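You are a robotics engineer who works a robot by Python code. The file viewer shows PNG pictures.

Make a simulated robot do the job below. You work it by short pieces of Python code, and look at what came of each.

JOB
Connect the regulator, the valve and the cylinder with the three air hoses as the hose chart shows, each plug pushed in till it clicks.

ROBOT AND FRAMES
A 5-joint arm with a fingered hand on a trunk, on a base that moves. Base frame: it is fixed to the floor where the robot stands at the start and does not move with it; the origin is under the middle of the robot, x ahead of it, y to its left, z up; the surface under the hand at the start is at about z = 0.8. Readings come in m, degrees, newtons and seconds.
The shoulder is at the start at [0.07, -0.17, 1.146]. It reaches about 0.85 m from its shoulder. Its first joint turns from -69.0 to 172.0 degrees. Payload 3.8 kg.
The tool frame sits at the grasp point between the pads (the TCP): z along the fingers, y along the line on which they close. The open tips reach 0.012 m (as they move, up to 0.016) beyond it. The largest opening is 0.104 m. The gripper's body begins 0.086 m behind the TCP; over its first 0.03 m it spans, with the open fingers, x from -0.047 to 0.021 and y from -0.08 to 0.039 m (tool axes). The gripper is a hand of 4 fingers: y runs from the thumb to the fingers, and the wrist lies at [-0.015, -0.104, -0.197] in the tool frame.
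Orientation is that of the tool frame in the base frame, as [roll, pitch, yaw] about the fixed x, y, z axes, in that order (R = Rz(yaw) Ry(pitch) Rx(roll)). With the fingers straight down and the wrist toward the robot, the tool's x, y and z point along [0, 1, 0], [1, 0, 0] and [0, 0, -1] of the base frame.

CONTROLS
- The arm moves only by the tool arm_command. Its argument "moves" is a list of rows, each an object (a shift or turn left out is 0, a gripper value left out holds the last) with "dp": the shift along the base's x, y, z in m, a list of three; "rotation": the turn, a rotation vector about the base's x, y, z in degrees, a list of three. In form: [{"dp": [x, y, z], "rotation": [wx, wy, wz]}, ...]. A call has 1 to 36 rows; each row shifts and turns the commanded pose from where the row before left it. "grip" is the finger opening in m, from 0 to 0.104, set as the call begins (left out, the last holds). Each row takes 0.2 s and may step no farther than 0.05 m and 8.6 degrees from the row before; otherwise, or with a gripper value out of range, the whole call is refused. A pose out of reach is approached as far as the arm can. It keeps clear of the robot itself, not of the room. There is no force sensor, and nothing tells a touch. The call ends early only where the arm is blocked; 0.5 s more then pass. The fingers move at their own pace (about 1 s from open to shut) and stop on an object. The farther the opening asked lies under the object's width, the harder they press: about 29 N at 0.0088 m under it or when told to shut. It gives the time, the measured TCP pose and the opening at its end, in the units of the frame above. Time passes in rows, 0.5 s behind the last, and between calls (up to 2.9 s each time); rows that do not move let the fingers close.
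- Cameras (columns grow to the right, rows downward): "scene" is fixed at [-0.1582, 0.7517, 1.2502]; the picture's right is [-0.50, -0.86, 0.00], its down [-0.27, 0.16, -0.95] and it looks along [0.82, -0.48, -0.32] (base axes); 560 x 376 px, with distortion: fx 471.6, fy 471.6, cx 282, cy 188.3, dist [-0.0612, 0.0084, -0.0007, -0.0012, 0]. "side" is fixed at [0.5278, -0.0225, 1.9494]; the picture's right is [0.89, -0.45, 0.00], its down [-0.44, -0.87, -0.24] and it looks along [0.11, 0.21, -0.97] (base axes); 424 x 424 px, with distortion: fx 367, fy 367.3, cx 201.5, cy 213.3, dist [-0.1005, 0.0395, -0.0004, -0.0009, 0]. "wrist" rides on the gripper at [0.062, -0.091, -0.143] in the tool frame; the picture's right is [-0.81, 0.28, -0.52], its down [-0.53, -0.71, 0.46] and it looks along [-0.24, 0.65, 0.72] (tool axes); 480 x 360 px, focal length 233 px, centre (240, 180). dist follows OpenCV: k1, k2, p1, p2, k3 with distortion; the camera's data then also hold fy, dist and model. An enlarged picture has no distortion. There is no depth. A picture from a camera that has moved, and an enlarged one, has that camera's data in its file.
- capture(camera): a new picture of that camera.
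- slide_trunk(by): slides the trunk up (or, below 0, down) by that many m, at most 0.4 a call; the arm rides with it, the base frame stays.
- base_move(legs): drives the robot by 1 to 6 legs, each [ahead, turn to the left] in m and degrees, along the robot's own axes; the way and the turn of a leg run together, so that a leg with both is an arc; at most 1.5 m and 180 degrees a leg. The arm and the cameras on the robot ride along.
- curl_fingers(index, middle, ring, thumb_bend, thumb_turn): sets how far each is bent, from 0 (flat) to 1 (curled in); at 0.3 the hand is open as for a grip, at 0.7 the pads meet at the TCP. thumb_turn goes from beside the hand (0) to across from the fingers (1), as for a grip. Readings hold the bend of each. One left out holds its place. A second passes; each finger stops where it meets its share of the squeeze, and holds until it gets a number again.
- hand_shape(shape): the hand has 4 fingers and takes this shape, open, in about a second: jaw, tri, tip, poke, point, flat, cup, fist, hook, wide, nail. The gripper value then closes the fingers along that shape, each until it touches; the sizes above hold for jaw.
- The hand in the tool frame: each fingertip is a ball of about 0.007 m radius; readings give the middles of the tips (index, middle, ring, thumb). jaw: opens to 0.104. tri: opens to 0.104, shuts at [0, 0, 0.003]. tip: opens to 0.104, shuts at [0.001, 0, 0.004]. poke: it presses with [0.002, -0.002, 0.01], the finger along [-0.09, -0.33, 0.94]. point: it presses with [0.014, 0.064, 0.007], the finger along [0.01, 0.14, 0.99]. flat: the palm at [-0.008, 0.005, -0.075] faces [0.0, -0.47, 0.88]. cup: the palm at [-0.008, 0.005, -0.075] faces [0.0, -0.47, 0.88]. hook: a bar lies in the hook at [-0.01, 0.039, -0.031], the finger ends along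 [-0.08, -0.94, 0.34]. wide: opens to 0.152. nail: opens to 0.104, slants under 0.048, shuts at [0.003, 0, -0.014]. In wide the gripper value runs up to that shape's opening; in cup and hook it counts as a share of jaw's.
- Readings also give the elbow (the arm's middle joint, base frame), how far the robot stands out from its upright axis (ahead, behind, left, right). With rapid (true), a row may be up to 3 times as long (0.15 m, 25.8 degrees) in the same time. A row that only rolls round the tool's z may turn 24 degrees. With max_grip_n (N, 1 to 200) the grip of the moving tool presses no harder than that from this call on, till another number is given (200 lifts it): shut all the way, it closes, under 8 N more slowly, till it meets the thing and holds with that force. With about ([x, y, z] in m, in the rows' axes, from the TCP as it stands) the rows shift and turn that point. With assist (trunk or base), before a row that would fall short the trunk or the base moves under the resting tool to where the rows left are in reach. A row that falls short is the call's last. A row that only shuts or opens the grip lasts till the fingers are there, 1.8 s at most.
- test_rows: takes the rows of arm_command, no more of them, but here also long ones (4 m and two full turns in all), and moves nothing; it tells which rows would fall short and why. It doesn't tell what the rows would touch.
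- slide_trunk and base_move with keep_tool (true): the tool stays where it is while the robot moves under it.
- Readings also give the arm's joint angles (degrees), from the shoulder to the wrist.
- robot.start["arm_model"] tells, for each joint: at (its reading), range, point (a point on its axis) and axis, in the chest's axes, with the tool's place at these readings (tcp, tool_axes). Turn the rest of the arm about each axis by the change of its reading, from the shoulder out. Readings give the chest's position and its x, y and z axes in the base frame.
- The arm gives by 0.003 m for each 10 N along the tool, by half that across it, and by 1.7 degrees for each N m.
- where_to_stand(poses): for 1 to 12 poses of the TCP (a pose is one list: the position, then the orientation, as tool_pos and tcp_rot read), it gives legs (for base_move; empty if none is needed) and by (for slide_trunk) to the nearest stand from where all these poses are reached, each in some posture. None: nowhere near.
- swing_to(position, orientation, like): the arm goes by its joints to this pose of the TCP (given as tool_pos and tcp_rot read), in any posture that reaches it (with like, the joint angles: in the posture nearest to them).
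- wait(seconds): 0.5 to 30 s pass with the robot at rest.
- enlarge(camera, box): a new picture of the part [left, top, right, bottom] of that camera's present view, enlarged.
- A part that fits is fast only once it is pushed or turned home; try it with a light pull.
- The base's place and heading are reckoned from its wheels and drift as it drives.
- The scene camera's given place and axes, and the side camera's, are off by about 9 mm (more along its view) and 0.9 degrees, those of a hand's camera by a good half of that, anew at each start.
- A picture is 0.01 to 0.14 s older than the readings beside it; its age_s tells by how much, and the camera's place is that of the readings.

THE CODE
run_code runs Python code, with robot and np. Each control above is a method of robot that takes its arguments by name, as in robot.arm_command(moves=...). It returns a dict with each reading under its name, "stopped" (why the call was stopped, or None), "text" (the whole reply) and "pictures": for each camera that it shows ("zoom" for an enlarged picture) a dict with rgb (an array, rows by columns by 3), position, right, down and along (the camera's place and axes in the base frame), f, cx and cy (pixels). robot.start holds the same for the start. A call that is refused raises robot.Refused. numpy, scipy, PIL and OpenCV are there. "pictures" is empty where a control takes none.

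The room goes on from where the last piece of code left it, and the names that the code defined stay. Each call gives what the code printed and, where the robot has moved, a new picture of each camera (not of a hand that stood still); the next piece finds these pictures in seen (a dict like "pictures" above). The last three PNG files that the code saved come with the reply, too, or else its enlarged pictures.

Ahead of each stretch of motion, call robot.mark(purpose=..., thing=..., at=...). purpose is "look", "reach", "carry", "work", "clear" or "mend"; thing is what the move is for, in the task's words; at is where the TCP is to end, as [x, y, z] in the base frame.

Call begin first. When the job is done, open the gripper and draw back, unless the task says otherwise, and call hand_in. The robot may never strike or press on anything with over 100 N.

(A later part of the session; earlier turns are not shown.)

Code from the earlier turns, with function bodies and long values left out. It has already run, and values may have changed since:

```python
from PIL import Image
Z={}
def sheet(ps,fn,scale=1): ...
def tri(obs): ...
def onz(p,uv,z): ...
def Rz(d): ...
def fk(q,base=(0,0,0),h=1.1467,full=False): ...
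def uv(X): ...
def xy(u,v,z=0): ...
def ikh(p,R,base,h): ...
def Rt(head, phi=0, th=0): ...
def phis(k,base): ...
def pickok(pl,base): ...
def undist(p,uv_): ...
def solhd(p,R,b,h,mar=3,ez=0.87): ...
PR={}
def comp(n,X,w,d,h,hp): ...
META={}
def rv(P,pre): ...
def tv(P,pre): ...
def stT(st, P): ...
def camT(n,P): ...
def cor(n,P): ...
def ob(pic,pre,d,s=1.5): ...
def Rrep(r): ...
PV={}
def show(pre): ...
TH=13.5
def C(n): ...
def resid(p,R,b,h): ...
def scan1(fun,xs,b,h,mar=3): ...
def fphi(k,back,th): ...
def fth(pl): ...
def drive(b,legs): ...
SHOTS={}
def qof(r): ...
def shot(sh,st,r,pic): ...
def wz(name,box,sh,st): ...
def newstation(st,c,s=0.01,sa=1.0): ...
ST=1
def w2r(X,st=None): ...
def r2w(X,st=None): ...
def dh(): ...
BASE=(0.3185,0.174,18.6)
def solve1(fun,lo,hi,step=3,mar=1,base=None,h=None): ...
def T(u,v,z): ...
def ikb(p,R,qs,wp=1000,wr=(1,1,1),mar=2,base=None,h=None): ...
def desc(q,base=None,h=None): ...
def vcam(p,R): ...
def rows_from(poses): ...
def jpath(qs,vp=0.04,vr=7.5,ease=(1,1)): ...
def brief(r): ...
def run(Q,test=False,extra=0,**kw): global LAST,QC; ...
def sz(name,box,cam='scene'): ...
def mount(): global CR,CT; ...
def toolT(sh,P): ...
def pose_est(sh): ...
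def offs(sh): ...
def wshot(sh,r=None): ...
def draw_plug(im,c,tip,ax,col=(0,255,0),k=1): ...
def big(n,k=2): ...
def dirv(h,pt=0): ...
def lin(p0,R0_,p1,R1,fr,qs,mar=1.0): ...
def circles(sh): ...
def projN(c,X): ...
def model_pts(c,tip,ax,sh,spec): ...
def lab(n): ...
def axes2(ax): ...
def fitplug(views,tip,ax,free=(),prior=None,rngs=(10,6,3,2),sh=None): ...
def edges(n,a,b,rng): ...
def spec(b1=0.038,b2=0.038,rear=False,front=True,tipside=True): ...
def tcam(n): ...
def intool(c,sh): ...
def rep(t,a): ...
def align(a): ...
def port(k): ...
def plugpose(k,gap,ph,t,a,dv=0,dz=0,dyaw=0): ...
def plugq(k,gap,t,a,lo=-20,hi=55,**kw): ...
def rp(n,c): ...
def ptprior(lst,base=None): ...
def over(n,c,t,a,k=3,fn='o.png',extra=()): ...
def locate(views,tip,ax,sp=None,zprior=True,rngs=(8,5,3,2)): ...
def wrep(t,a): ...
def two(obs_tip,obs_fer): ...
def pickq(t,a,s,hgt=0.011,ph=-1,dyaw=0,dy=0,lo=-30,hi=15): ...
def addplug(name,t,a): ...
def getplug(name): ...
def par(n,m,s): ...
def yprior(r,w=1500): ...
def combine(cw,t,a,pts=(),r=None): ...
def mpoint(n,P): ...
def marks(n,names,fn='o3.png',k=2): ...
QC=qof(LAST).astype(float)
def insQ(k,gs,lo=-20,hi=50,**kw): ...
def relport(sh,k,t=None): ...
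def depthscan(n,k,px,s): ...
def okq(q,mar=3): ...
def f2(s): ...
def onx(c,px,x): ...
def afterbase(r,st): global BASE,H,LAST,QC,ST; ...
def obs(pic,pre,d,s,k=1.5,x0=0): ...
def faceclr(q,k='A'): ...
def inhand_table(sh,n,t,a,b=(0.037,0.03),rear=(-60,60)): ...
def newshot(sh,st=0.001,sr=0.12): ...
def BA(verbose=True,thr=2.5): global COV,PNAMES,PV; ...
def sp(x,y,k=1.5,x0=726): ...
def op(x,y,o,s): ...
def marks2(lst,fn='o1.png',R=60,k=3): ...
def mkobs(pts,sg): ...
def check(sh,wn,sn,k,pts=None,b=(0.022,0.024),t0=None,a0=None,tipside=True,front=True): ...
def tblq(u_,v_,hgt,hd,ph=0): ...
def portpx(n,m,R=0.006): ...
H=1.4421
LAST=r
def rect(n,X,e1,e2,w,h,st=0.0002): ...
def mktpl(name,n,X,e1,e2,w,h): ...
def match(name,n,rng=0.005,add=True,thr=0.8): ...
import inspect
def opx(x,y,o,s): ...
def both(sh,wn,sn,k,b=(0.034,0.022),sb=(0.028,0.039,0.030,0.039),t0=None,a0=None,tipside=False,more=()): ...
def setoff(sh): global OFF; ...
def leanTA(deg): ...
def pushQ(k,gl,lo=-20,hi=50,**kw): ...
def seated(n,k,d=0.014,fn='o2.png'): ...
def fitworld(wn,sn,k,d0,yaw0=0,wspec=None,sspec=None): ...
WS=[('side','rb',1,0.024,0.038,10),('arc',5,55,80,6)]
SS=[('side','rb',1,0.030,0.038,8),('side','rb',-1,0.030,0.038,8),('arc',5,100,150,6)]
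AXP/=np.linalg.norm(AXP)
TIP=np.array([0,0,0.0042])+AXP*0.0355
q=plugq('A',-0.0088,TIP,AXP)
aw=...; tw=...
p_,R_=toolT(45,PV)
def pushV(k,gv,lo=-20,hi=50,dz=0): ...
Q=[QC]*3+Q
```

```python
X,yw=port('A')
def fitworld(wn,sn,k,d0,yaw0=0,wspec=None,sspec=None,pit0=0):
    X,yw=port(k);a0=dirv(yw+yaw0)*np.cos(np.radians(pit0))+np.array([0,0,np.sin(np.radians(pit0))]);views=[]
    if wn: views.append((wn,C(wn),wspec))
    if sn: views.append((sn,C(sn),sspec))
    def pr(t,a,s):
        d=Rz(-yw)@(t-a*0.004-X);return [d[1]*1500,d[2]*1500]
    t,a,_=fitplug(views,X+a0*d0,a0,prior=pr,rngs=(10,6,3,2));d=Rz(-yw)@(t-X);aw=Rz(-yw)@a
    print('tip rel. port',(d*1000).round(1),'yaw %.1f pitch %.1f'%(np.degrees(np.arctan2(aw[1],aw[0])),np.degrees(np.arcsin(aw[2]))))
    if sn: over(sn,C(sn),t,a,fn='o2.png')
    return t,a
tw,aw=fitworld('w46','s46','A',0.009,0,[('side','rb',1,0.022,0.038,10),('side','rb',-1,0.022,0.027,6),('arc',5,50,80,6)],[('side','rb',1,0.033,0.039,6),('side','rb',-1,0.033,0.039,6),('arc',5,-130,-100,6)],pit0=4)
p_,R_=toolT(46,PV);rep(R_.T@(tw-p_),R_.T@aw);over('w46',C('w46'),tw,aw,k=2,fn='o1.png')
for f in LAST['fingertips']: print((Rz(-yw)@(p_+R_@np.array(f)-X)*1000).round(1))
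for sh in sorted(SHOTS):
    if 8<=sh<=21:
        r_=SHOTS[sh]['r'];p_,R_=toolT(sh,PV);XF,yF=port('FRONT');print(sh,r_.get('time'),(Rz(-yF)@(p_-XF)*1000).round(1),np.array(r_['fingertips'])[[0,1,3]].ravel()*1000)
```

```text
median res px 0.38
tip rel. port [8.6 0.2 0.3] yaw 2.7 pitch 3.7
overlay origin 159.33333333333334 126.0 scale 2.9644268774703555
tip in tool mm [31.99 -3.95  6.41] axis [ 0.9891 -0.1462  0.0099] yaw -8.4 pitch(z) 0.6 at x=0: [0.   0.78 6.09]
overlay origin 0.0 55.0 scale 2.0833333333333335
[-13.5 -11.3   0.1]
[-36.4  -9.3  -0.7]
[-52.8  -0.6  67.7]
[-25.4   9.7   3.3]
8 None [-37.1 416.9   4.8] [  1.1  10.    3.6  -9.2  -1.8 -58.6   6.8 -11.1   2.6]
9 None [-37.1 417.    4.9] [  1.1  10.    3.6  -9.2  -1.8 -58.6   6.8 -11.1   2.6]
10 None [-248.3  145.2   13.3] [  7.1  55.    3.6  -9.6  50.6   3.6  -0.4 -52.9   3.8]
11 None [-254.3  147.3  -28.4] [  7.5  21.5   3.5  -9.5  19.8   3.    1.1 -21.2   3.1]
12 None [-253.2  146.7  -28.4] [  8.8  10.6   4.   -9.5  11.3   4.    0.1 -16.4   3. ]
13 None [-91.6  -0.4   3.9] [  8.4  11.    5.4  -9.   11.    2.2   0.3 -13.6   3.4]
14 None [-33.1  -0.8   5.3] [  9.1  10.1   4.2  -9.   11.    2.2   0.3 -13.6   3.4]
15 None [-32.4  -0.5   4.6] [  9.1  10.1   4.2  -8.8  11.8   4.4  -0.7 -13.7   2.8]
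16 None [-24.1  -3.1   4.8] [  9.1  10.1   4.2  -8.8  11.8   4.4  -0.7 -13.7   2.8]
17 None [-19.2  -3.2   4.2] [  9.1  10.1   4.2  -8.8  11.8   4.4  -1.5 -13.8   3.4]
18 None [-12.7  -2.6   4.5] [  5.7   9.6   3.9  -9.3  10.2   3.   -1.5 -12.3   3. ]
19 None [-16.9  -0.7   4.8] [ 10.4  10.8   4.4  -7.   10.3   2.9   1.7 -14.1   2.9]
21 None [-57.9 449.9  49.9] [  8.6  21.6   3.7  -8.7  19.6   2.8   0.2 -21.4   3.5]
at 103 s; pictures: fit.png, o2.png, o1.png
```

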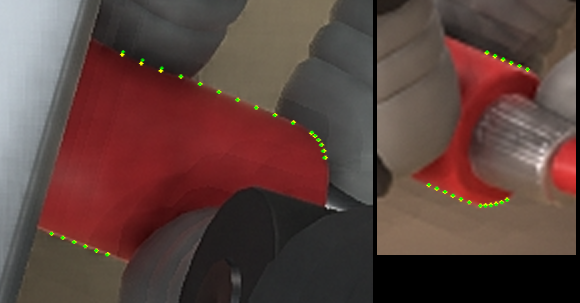

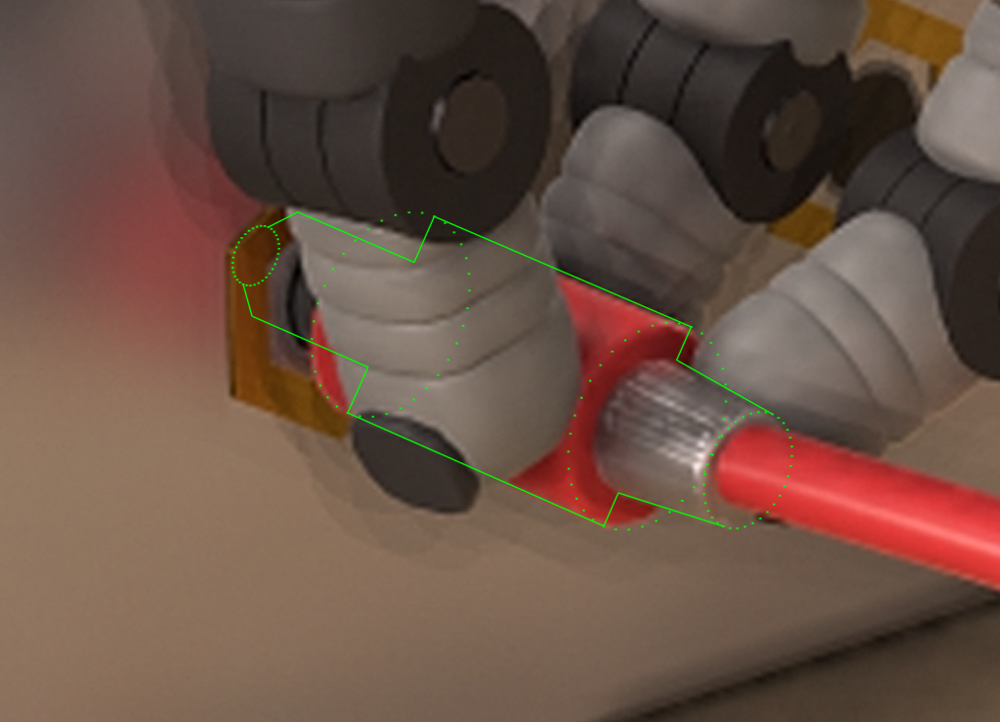

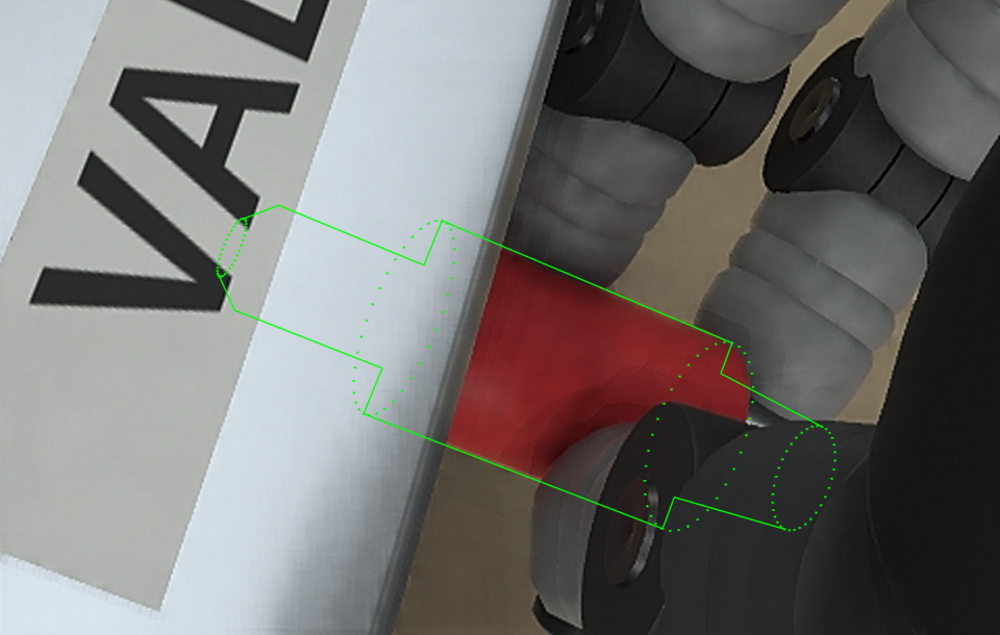

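```python
def pushZ(k,gvz,lo=-20,hi=50): return [QC]+[solve1(lambda ph:plugpose(k,g,ph,TIP,AXP,dv=v,dz=z),lo,hi,step=1)[0][1] for g,v,z in gvz]
Q=pushZ('A',[(-0.020,0.0025,0.0003),(-0.0205,0.003,0.0009),(-0.021,0.0035,0.0014),(-0.0215,0.004,0.0017),(-0.022,0.0042,0.0018)])
r=run(Q)
def look(sh,k,box,wbox=[180,180,280,255],labs=('LV','LE')):
    wshot(sh);wz(f'w{sh}',wbox,sh,ST);sz(f's{sh}',box)
    for l in labs: match(l,f'W{sh}')
    BA();print(offs(sh),relport(sh,k))
look(47,'A',[222,185,267,215])
seated('s47','A');seated('w47','A',fn='o1.png')
```

```text
t 104.4 stopped None pos [0.8574, 0.2173, 0.845] rot [-174.6, -3.5, 6.4] open 0.0069 q [  2.7  24.3  73.8 -98.1 135.4] chest [0.3147, 0.1735, 1.4428] [-0.895, 0.045]
   tips [[0.0113, 0.0115, 0.0039], [-0.0111, 0.0109, 0.004], [-0.0248, -0.0037, -0.065], [-0.0026, -0.0094, 0.0015]] [0.66, 0.68, 1.0, 0.66, 1.0]
   aim [0.864  0.2231 0.8459] q [  3.4  24.4  73.4 -97.3 135.2] err mm [-6.6 -5.8 -0.9] rot err [-0.6  0.5 -0.2]
W47 LV score 0.99 off mm 0.4 -1.8
W47 LE score 0.96 off mm 0.3 -1.7
cost 168.7 n 578
(array([-0.006 , -0.0061, -0.001 ]), array([-0.6861,  0.5136, -0.311 ])) [14.1  0.1  0.4]
overlay origin 143.66666666666666 121.0 scale 3.0518819938962363
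overlay origin 0.0 43.0 scale 2.083333333333333
at 104 s; pictures: scene, wrist, side, o2.png, o1.png
```

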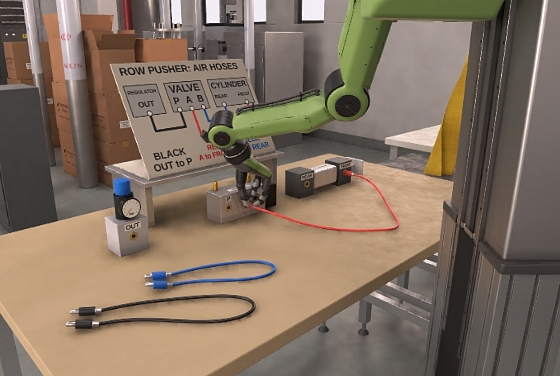

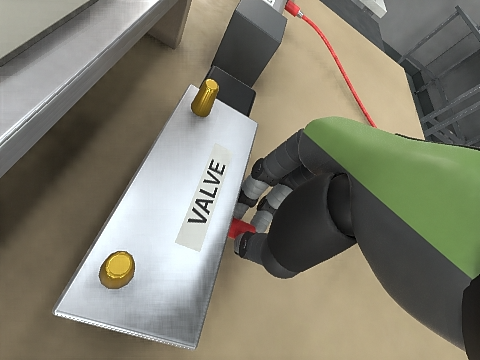

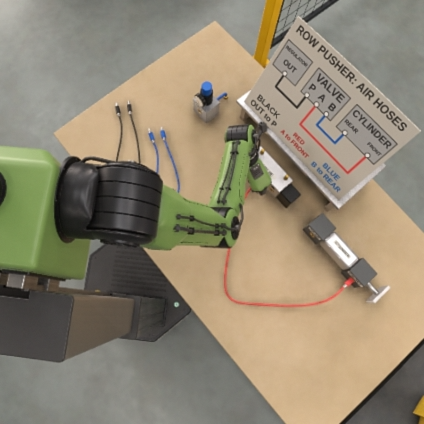

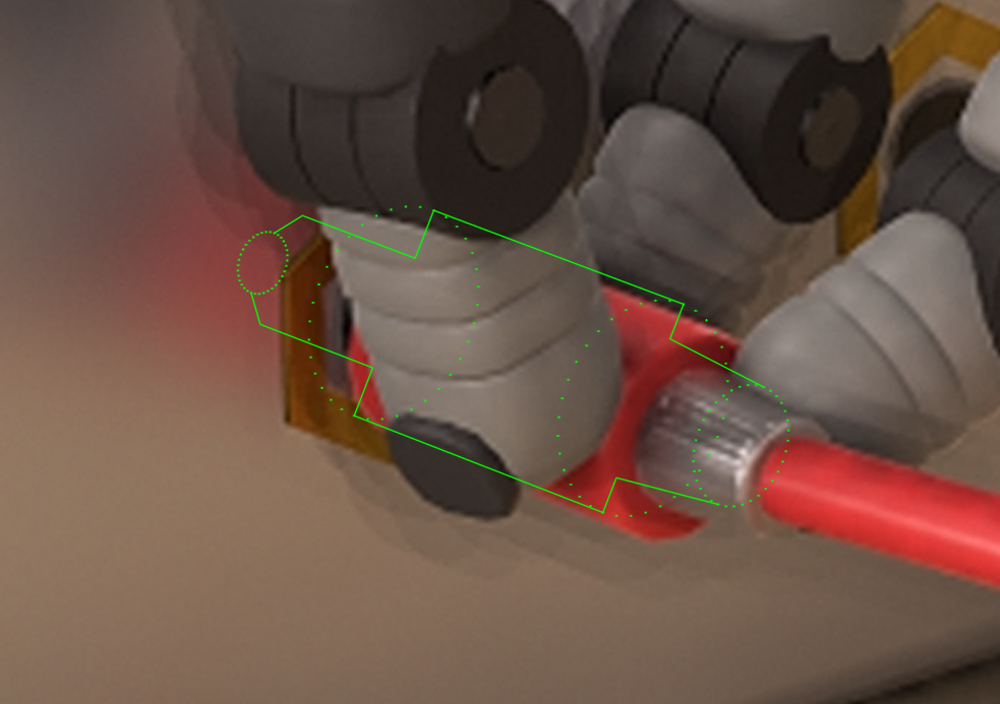

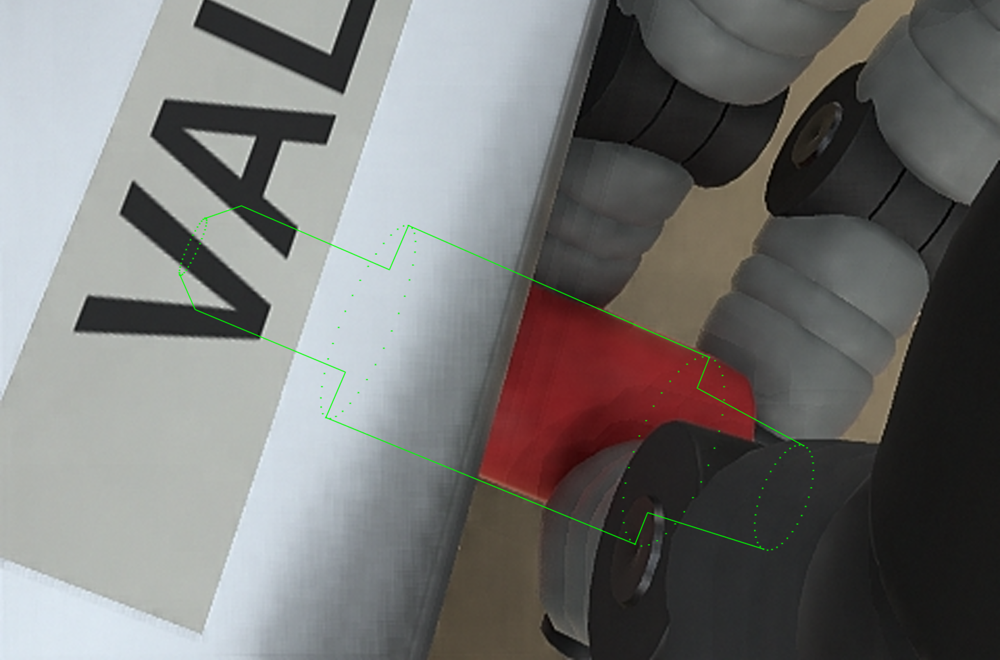

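```python
WS=[('side','rb',1,0.026,0.038,10),('side','rb',-1,0.025,0.029,6),('arc',5,50,80,6)];SS=[('side','rb',1,0.033,0.039,6),('side','rb',-1,0.033,0.039,6),('arc',5,-130,-100,6)]
tw,aw=fitworld('w47','s47','A',0.0105,1.5,WS,SS,pit0=3)
p_,R_=toolT(47,PV);rep(R_.T@(tw-p_),R_.T@aw)
for f in LAST['fingertips']: print((Rz(-yw)@(p_+R_@np.array(f)-X)*1000).round(1))
```

```text
median res px 0.18
tip rel. port [10.4  0.   0.1] yaw 1.2 pitch 2.0
overlay origin 154.33333333333334 124.66666666666667 scale 3.0090270812437314
tip in tool mm [31.6  -2.79  7.07] axis [ 0.9922 -0.1193  0.0359] yaw -6.9 pitch(z) 2.1 at x=0: [0.   1.01 5.93]
[-11.3 -12.3   0.7]
[-33.5  -9.5  -0.7]
[-50.5   0.5  68.4]
[-23.3   9.6   4.2]
at 104 s; pictures: fit.png, o2.png
```

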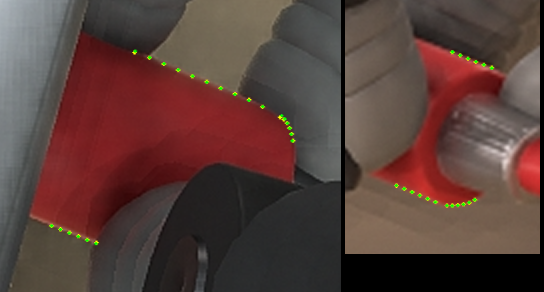

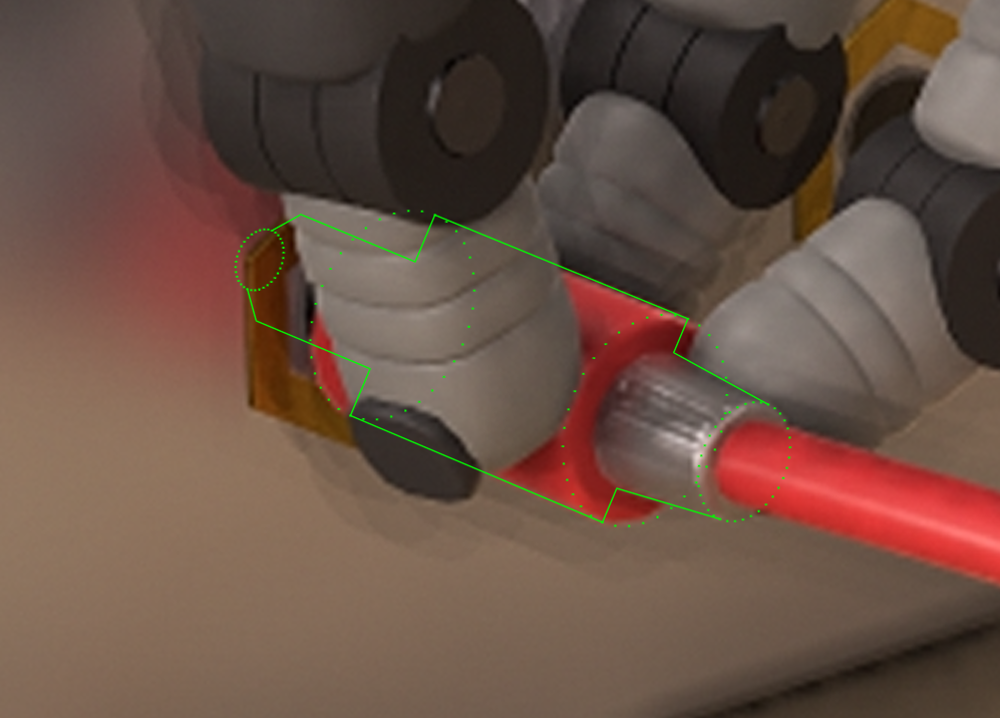

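```python
def pushL(k,rows,lo=-20,hi=50): return [QC]+[solve1(lambda ph:plugpose(k,g,ph,*leanTA(l),dv=v,dz=z),lo,hi,step=1)[0][1] for g,v,z,l in rows]
Q=pushL('A',[(-0.023,0.0044,0.0022,0.3),(-0.024,0.0046,0.0025,0.6),(-0.025,0.0047,0.0026,0.9),(-0.026,0.0047,0.0026,1.2),(-0.0265,0.0047,0.0026,1.3)])
print(desc(Q[-1]))
r=run(Q)
look(48,'A',[222,185,267,215])
seated('s48','A');seated('w48','A',fn='o1.png')
```

```text
q [  3.2  24.7  73.7 -96.3 136. ] uvz [0.8993 0.0326 0.8466] head -5.9 th -5.3 phi 6.6
t 105.6 stopped None pos [0.8608, 0.2193, 0.8458] rot [-174.1, -4.5, 6.1] open 0.0067 q [  2.8  24.5  73.7 -97.2 136. ] chest [0.3141, 0.1736, 1.4429] [-0.895, 0.045]
   tips [[0.0113, 0.0115, 0.0039], [-0.0111, 0.0109, 0.004], [-0.0248, -0.0037, -0.065], [-0.0026, -0.0094, 0.0015]] [0.66, 0.68, 1.0, 0.66, 1.0]
   aim [0.8684 0.2245 0.8466] q [  3.2  24.7  73.7 -96.3 136. ] err mm [-7.6 -5.2 -0.8] rot err [-0.7  0.7 -0.4]
W48 LV score 0.98 off mm 1.6 0.3
W48 LE score 0.97 off mm 1.5 0.4
cost 170.7 n 582
(array([-0.0064, -0.0064, -0.0013]), array([-0.7993,  0.6671, -0.3033])) [18.4  0.4  1.6]
overlay origin 143.66666666666666 121.0 scale 3.0518819938962363
overlay origin 0.0 55.666666666666664 scale 2.083333333333333
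at 106 s; pictures: scene, wrist, side, o2.png, o1.png
```

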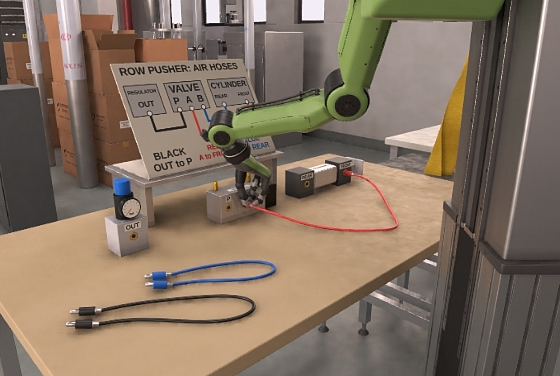

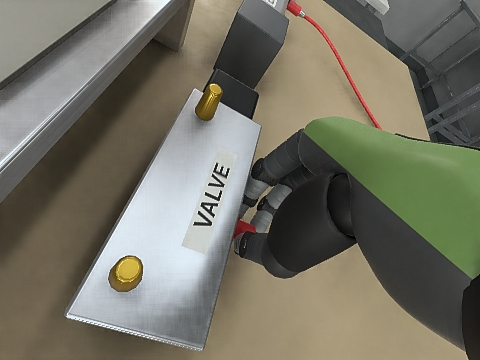

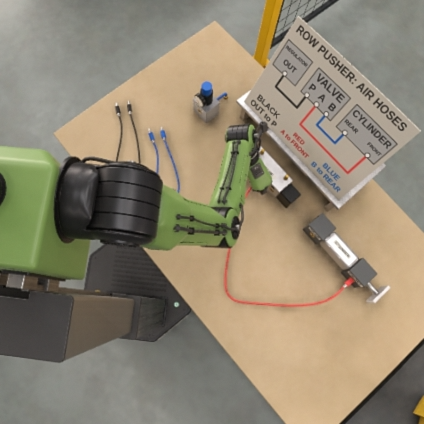

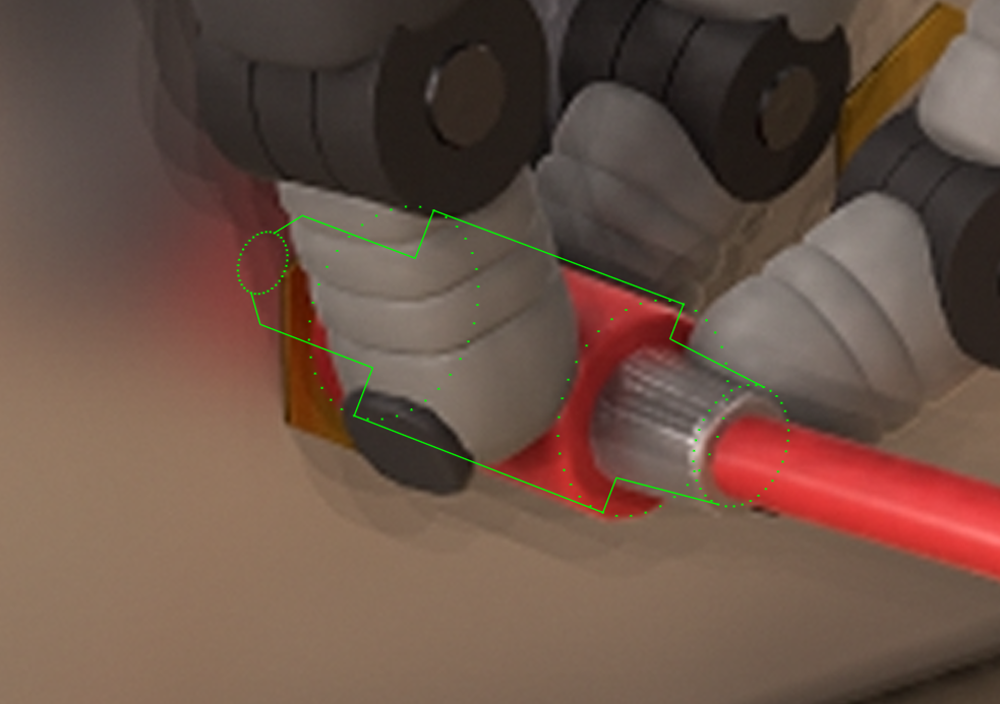

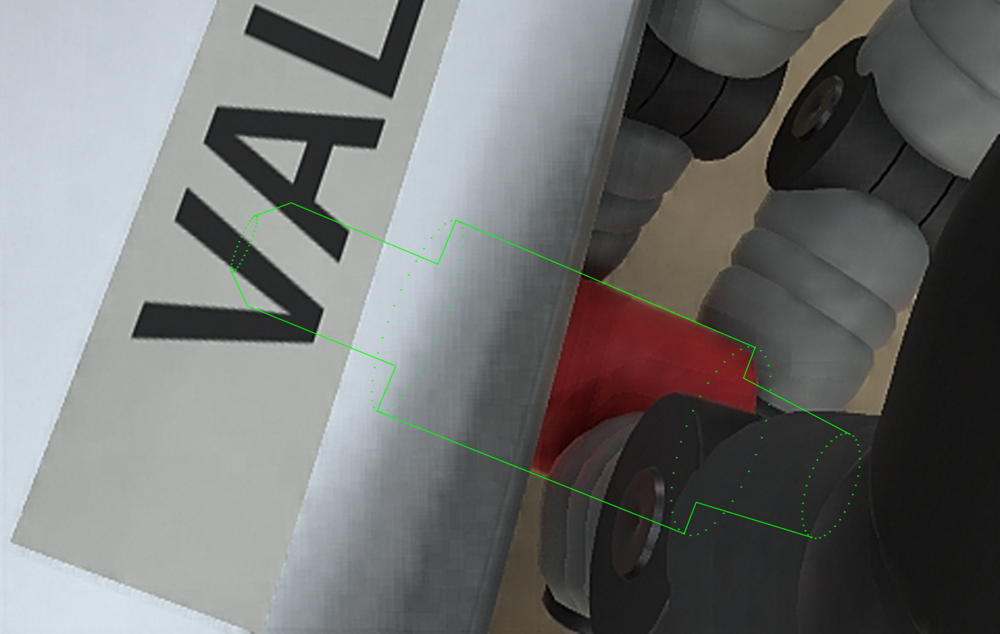

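```python
Q=pushL('A',[(-0.022,0.003,0.002,1.3),(-0.017,0.001,0.0012,1.3),(-0.013,0.0,0.001,1.3),(-0.0095,-0.0008,0.001,1.3)])
r=run(Q,grip=0,max_grip_n=15)
look(49,'A',[222,185,267,215])
seated('s49','A');seated('w49','A',fn='o1.png')
```

```text
t 106.9 stopped None pos [0.8584, 0.2164, 0.8461] rot [-173.5, -5.8, 6.7] open 0.0045 q [  0.1  24.7  77.5 -97.  137.3] chest [0.3177, 0.1759, 1.4426] [-0.895, 0.045]
   tips [[0.0089, 0.0098, 0.0038], [-0.0091, 0.0084, 0.0037], [-0.0248, -0.0037, -0.065], [-0.0015, -0.0131, 0.0032]] [0.67, 0.68, 1.0, 0.67, 1.0]
   aim [0.8529 0.2154 0.845 ] q [  0.1  24.4  77.3 -97.3 137.3] err mm [5.5 1.  1.1] rot err [ 0.3 -0.5  0.3]
W49 LV score 0.99 off mm 2.3 -0.1
W49 LE score 0.97 off mm 2.5 -0.1
cost 174.7 n 586
(array([0.0059, 0.0008, 0.0012]), array([ 0.2318, -0.4287,  0.3317])) [14.9 -0.2  3.3]
overlay origin 143.66666666666666 121.0 scale 3.0518819938962363
overlay origin 0.0 54.333333333333336 scale 2.083333333333333
at 107 s; pictures: scene, wrist, side, o2.png, o1.png
```

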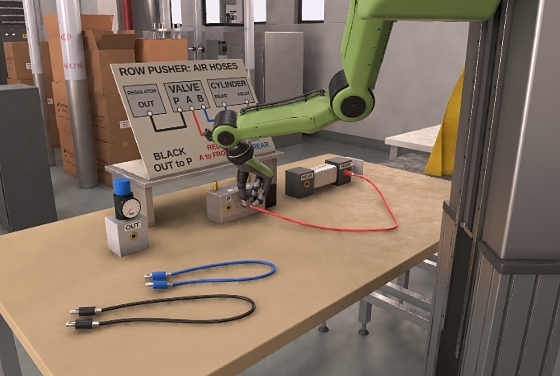

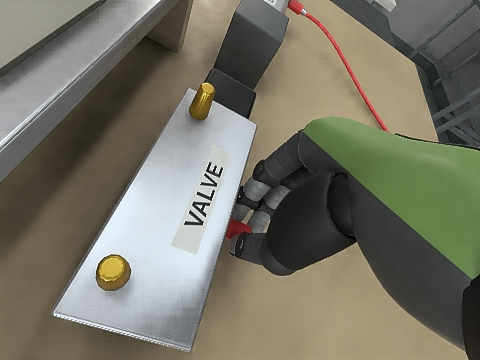

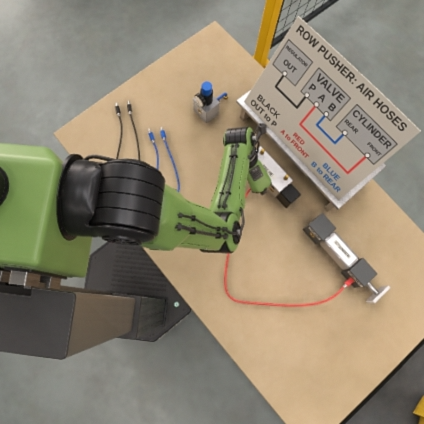

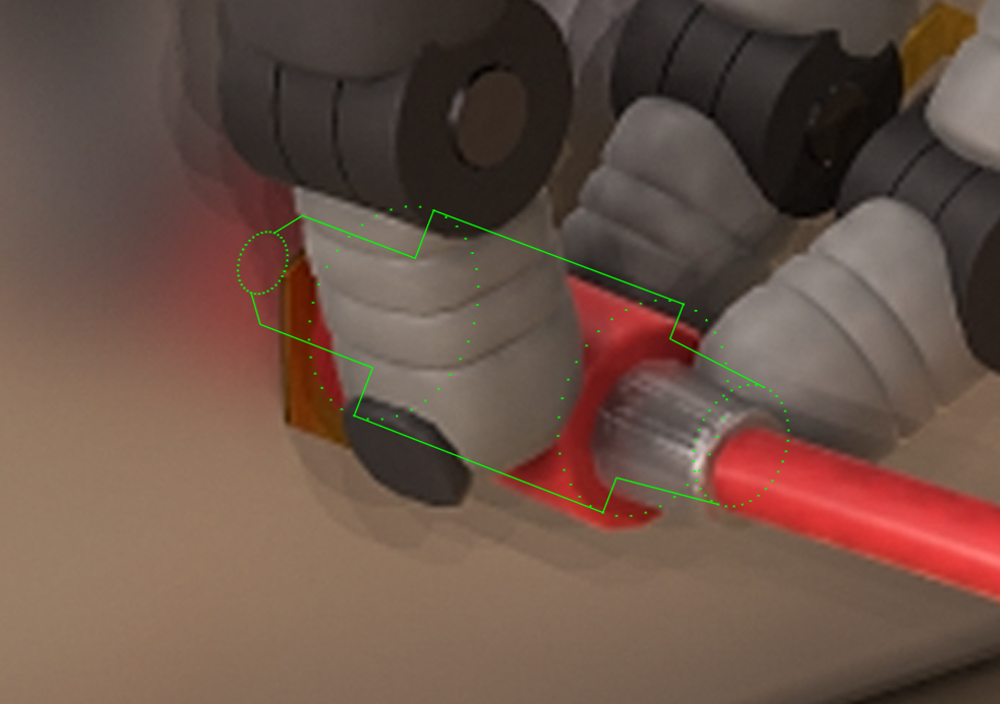

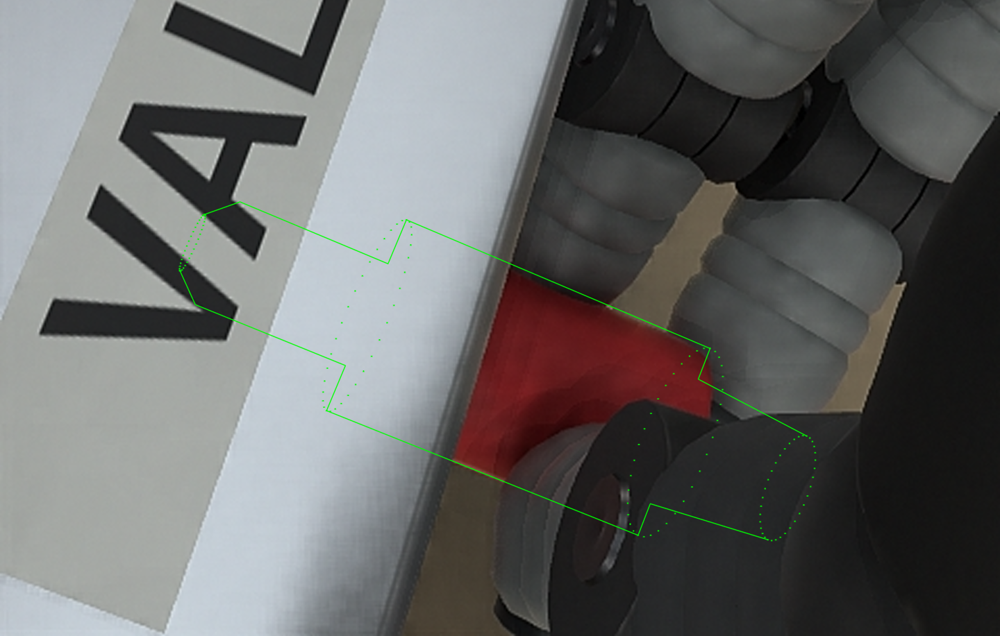

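```python
sz('sb',[135,262,185,296]);sz('vb',[135,118,185,168],'side')
def mk(u_,v_,hd,pit,s=0.027):
    a=dirv(hd+TH)*np.cos(np.radians(pit))+np.array([0,0,np.sin(np.radians(pit))]);c=xy(u_,v_,PV['z0']+0.0075+0.013*np.sin(np.radians(pit))*0.9);return c+a*s,a
b1=mk(0.766,0.364,65,4);b2=mk(0.731,0.382,69.6,13)
for n in('sb','vb'):
    im=big(n,2)
    for t_,a_ in(b1,b2): draw_plug(im,C(n),t_,a_,k=2)
    Image.fromarray(im).save(n+'.png')
print([k for k in PR if k.startswith('bl')])
```

```text
['blk1_x', 'blk1_y', 'blk2_x', 'blk2_y', 'blu1_x', 'blu1_y', 'blu2_x', 'blu2_y']
at 107 s; pictures: sb.png, vb.png
```

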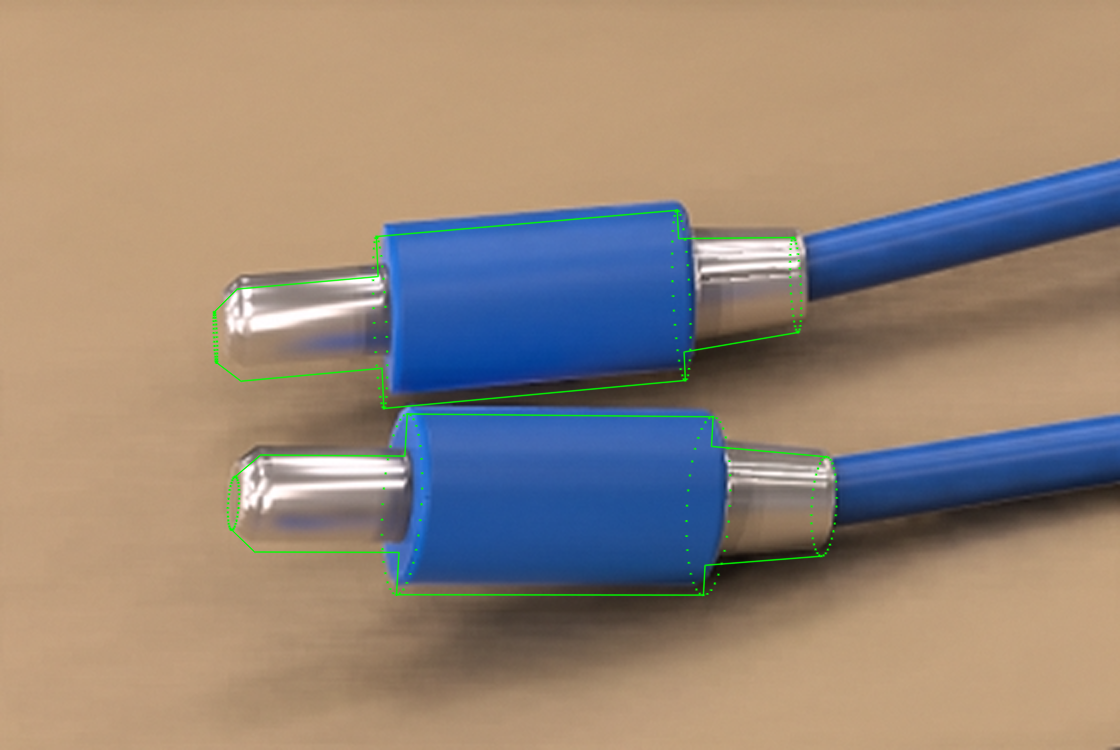

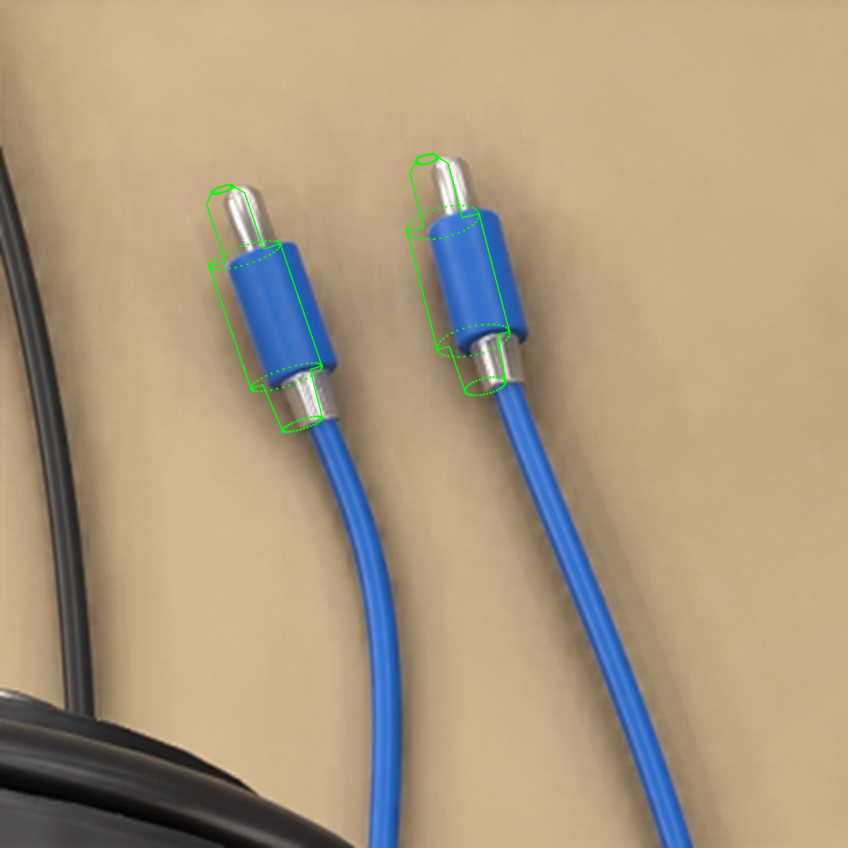

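```python
FS=[('side','rb',1,0.016,0.038,12),('side','rb',-1,0.016,0.038,12),('side','rt',1,0.003,0.011,5),('side','rt',-1,0.003,0.011,5),('arc',5,-60,60,8),('arc',3,-60,60,8)]
def fittable(views,t,a,specs=None,rngs=(12,8,4,2)):
    t,a,_=fitplug([(n,C(n),FS if specs is None else specs[i]) for i,n in enumerate(views)],t,a,rngs=rngs);wrep(t,a);print('body centre',uv(t-a*0.027).round(4),'height',((t-a*0.027)[2]-PV['z0']).round(4));return t,a
B1=fittable(['sb','vb'],b1[0]+xy(0.004,-0.001,0.0005),b1[1]);Image.open('fit.png').save('f1.png')
B2=fittable(['sb','vb'],b2[0]+xy(0.003,-0.001,0.0),b2[1])
```

```text
median res px 0.39
tip uvz [0.7804 0.3856 0.8105] head 64.9 pitch 4.5
body centre [0.769  0.3612 0.8083] height 0.0073
median res px 0.23
tip uvz [0.7426 0.4048 0.8164] head 70.4 pitch 13.6
body centre [0.7338 0.3801 0.8101] height 0.0091
at 107 s; pictures: f1.png, fit.png
```

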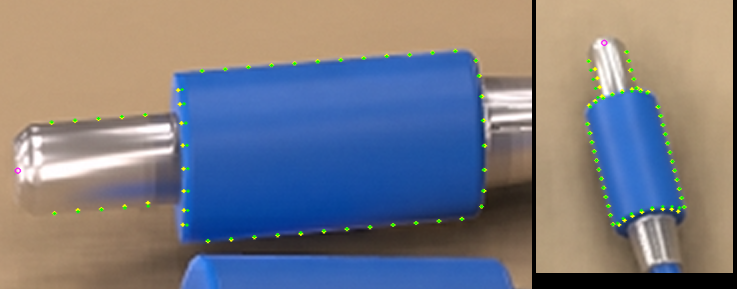

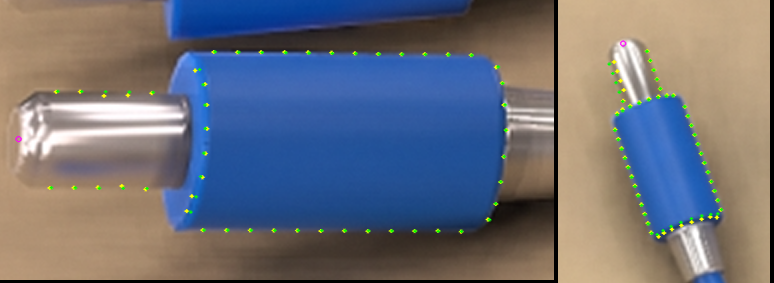

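```python
TN=np.array([0.0345,-0.001,0.008]);AN=np.array([0.996,-0.03,0.08]);AN/=np.linalg.norm(AN)
def bs(u_,v_): return T(u_,v_,0)[:2]
def pickpose(t,a,s=0.0345,th=-4,ph=0,hgt=0.0105):
    G=t-a*s;hk=np.degrees(np.arctan2(a[1],a[0]))-dh();return w2r(np.r_[G[:2],PV['z0']+hgt]),Rt(hk,ph,th)
def fm(o): return [(round(d+dh()-TH,1),q.astype(int).tolist()) for d,q,e in o]
print('now',uv(r2w(np.r_[BASE[:2],0])),BASE[2]+dh()-TH)
for b in [(0.29,0.05),(0.29,0.10),(0.29,0.15),(0.29,0.2)]:
    for h in (1.33,1.38,1.44):
        print(b,h,'pick',fm(solhd(*pickpose(*B1),bs(*b),h)),'REAR',[(ph,fm(solhd(*plugpose('REAR',-0.027,ph,TN,AN),bs(*b),h))) for ph in (5,15)])
```

```text
now [0.3492 0.1024 0.    ] 44.379074002303255
(0.29, 0.05) 1.33 pick [(np.float64(88.5), [-10, 35, 97, -100, 117])] REAR [(5, [(np.float64(25.4), [15, 33, 76, -99, 108])]), (15, [(np.float64(15.7), [24, 24, 70, -96, 99])])]
(0.29, 0.05) 1.38 pick [(np.float64(92.3), [-12, 34, 88, -91, 122])] REAR [(5, [(np.float64(27.8), [13, 32, 66, -90, 111])]), (15, [(np.float64(17.4), [23, 24, 61, -86, 101])])]
(0.29, 0.05) 1.44 pick [(np.float64(97.7), [-13, 33, 74, -79, 127])] REAR [(5, [(np.float64(31.7), [14, 32, 51, -77, 114])]), (15, [(np.float64(20.5), [24, 25, 45, -72, 103])])]
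(0.29, 0.1) 1.33 pick [(np.float64(85.4), [-16, 36, 103, -99, 118])] REAR [(5, [(np.float64(21.7), [17, 34, 71, -94, 103])]), (15, [(np.float64(11.9), [27, 25, 64, -91, 94])])]
(0.29, 0.1) 1.38 pick [(np.float64(89.8), [-19, 35, 94, -90, 123])] REAR [(5, [(np.float64(24.2), [16, 33, 61, -85, 106])]), (15, [(np.float64(13.8), [27, 25, 54, -81, 96])])]
(0.29, 0.1) 1.44 pick [(np.float64(95.9), [-21, 33, 81, -79, 129])] REAR [(5, [(np.float64(28.5), [17, 33, 45, -71, 109])]), (15, [(np.float64(17.4), [29, 26, 35, -66, 98])])]
(0.29, 0.15) 1.33 pick [(np.float64(82.4), [-22, 37, 108, -98, 120])] REAR [(5, [(np.float64(18.4), [20, 35, 65, -89, 99])]), (15, [(np.float64(8.7), [32, 26, 56, -86, 89])])]
(0.29, 0.15) 1.38 pick [(np.float64(87.5), [-26, 36, 99, -88, 126])] REAR [(5, [(np.float64(21.1), [19, 34, 55, -80, 101])]), (15, [(np.float64(10.8), [32, 26, 45, -75, 91])])]
(0.29, 0.15) 1.44 pick [(np.float64(94.9), [-28, 34, 86, -77, 132])] REAR [(5, [(np.float64(26.1), [21, 35, 35, -64, 105])]), (15, [])]
(0.29, 0.2) 1.33 pick [(np.float64(79.4), [-29, 39, 113, -95, 122])] REAR [(5, [(np.float64(15.7), [24, 36, 57, -83, 94])]), (15, [(np.float64(6.3), [37, 27, 46, -79, 84])])]
(0.29, 0.2) 1.38 pick [(np.float64(85.7), [-33, 38, 103, -86, 129])] REAR [(5, [(np.float64(18.8), [24, 36, 45, -73, 96])]), (15, [(np.float64(9.2), [39, 28, 30, -67, 86])])]
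(0.29, 0.2) 1.44 pick [(np.float64(94.9), [-36, 35, 89, -74, 137])] REAR [(5, []), (15, [])]
at 107 s; pictures: none, as the robot has not moved
```

```python
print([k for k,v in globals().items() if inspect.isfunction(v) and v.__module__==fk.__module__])
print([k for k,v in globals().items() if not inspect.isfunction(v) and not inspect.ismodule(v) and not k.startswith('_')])
print(robot.start['stands out'],robot.start['chest position'],robot.start['elbow'])
p=robot.capture(camera='side')['pictures']['side'];Z['side_now']=p;META['side_now']=('side',0,0);sheet([p],'c.png',2)
```

```text
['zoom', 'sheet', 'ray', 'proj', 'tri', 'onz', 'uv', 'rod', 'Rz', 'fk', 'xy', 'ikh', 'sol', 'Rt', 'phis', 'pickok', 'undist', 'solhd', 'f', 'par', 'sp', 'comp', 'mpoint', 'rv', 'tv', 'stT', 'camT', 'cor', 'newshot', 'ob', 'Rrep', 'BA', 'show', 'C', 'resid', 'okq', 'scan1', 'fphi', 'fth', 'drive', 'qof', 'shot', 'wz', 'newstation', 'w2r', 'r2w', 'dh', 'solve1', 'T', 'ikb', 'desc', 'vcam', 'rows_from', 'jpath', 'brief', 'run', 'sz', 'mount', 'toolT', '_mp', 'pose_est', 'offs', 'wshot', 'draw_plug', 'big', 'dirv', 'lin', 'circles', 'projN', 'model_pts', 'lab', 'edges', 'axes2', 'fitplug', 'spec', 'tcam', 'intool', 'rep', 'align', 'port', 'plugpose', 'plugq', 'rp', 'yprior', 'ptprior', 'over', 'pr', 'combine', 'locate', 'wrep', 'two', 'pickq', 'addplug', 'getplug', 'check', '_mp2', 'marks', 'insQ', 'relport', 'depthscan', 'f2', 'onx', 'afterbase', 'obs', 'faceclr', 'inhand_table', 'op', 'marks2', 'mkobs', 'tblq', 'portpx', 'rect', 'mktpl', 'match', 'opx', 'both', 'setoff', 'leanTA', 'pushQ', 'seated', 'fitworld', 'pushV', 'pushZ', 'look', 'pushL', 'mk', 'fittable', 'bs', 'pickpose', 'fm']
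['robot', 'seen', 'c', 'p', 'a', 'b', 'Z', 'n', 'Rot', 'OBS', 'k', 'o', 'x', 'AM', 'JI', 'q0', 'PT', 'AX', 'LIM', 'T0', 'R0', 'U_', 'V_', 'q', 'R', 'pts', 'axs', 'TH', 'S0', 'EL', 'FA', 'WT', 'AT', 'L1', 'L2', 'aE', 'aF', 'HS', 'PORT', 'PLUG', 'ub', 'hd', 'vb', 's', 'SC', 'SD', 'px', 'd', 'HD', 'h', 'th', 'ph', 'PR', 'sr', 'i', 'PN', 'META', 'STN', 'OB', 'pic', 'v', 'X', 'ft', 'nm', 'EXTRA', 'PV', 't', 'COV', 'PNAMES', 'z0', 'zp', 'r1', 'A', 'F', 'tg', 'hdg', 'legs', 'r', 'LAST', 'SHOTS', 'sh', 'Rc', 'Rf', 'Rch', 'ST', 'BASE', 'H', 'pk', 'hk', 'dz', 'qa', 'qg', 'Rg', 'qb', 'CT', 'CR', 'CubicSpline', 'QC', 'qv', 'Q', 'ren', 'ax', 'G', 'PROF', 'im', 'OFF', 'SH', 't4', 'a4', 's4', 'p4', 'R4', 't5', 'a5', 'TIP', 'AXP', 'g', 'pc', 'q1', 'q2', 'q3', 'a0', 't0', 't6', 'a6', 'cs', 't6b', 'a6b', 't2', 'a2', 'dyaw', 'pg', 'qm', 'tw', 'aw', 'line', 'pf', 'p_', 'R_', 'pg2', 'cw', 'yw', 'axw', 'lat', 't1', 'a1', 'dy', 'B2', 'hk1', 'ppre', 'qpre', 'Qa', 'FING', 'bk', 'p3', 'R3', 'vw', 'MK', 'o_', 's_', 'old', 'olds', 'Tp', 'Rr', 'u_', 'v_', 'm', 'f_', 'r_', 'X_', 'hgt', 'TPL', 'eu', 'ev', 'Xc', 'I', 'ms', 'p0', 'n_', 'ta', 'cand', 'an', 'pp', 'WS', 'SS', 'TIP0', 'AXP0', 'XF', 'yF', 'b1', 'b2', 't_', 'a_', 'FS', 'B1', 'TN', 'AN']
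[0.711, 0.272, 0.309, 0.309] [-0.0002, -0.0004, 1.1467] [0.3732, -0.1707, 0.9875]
at 107 s; pictures: c.png
```

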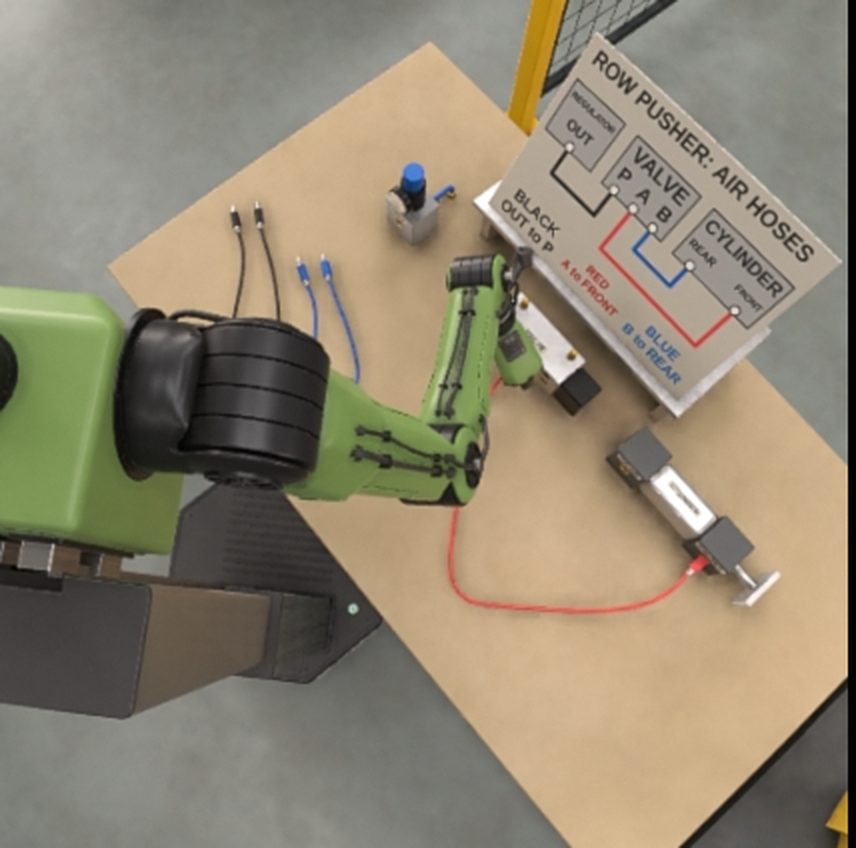

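```python
p=robot.capture(camera='scene')['pictures']['scene'];Z['sc_now']=p;META['sc_now']=('scene',0,0)
Xc_,miss=tri([(C('sc_now'),(443,203)),(C('side_now'),(135,297.5))]);print(Xc_,miss)
def inrob(X): return (Rz(-BASE[2])@(w2r(X)-np.r_[BASE[:2],0])).round(3)
for px_ in [(135,297.5),(133.5,337),(138,339)]: print(px_,inrob(onz(C('side_now'),px_,Xc_[2])),inrob(onz(C('side_now'),px_,0.8)))
for px_ in [(75,292.5),(66,357.5)]: print('top',[inrob(onz(C('side_now'),px_,z)) for z in(1.3,1.4,1.5)])
pts_=[(170,273.5),(190,268.5),(215,264),(240,261.8),(262,262.3),(273,265.5),(275,270),(270,274.5),(255,277.5),(230,279),(200,281),(172,285)]
P_=np.array([onz(C('sc_now'),q_,0.805) for q_ in pts_]);print(np.array([uv(x) for x in P_]).round(3),np.linalg.norm(np.diff(P_,axis=0),axis=1).sum())
```

```text
[0.3872 0.0689 0.9618] [0.0042 0.0042]
(135, 297.5) [-0.061 -0.119  0.962] [-0.062 -0.091  0.8  ]
(133.5, 337) [-0.159 -0.129  0.962] [-0.176 -0.103  0.8  ]
(138, 339) [-0.163 -0.141  0.962] [-0.18  -0.117  0.8  ]
top [array([-0.062, -0.073,  1.3  ]), array([-0.061, -0.106,  1.4  ]), array([-0.06, -0.14,  1.5 ])]
top [array([-0.168, -0.077,  1.3  ]), array([-0.151, -0.11 ,  1.4  ]), array([-0.134, -0.143,  1.5  ])]
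[[0.768 0.337 0.805]
 [0.758 0.296 0.805]
 [0.74  0.248 0.805]
 [0.712 0.205 0.805]
 [0.679 0.173 0.805]
 [0.653 0.166 0.805]
 [0.636 0.177 0.805]
 [0.629 0.197 0.805]
 [0.64  0.226 0.805]
 [0.669 0.265 0.805]
 [0.702 0.311 0.805]
 [0.726 0.358 0.805]] 0.4476513639936617
at 107 s; pictures: none, as the robot has not moved
```

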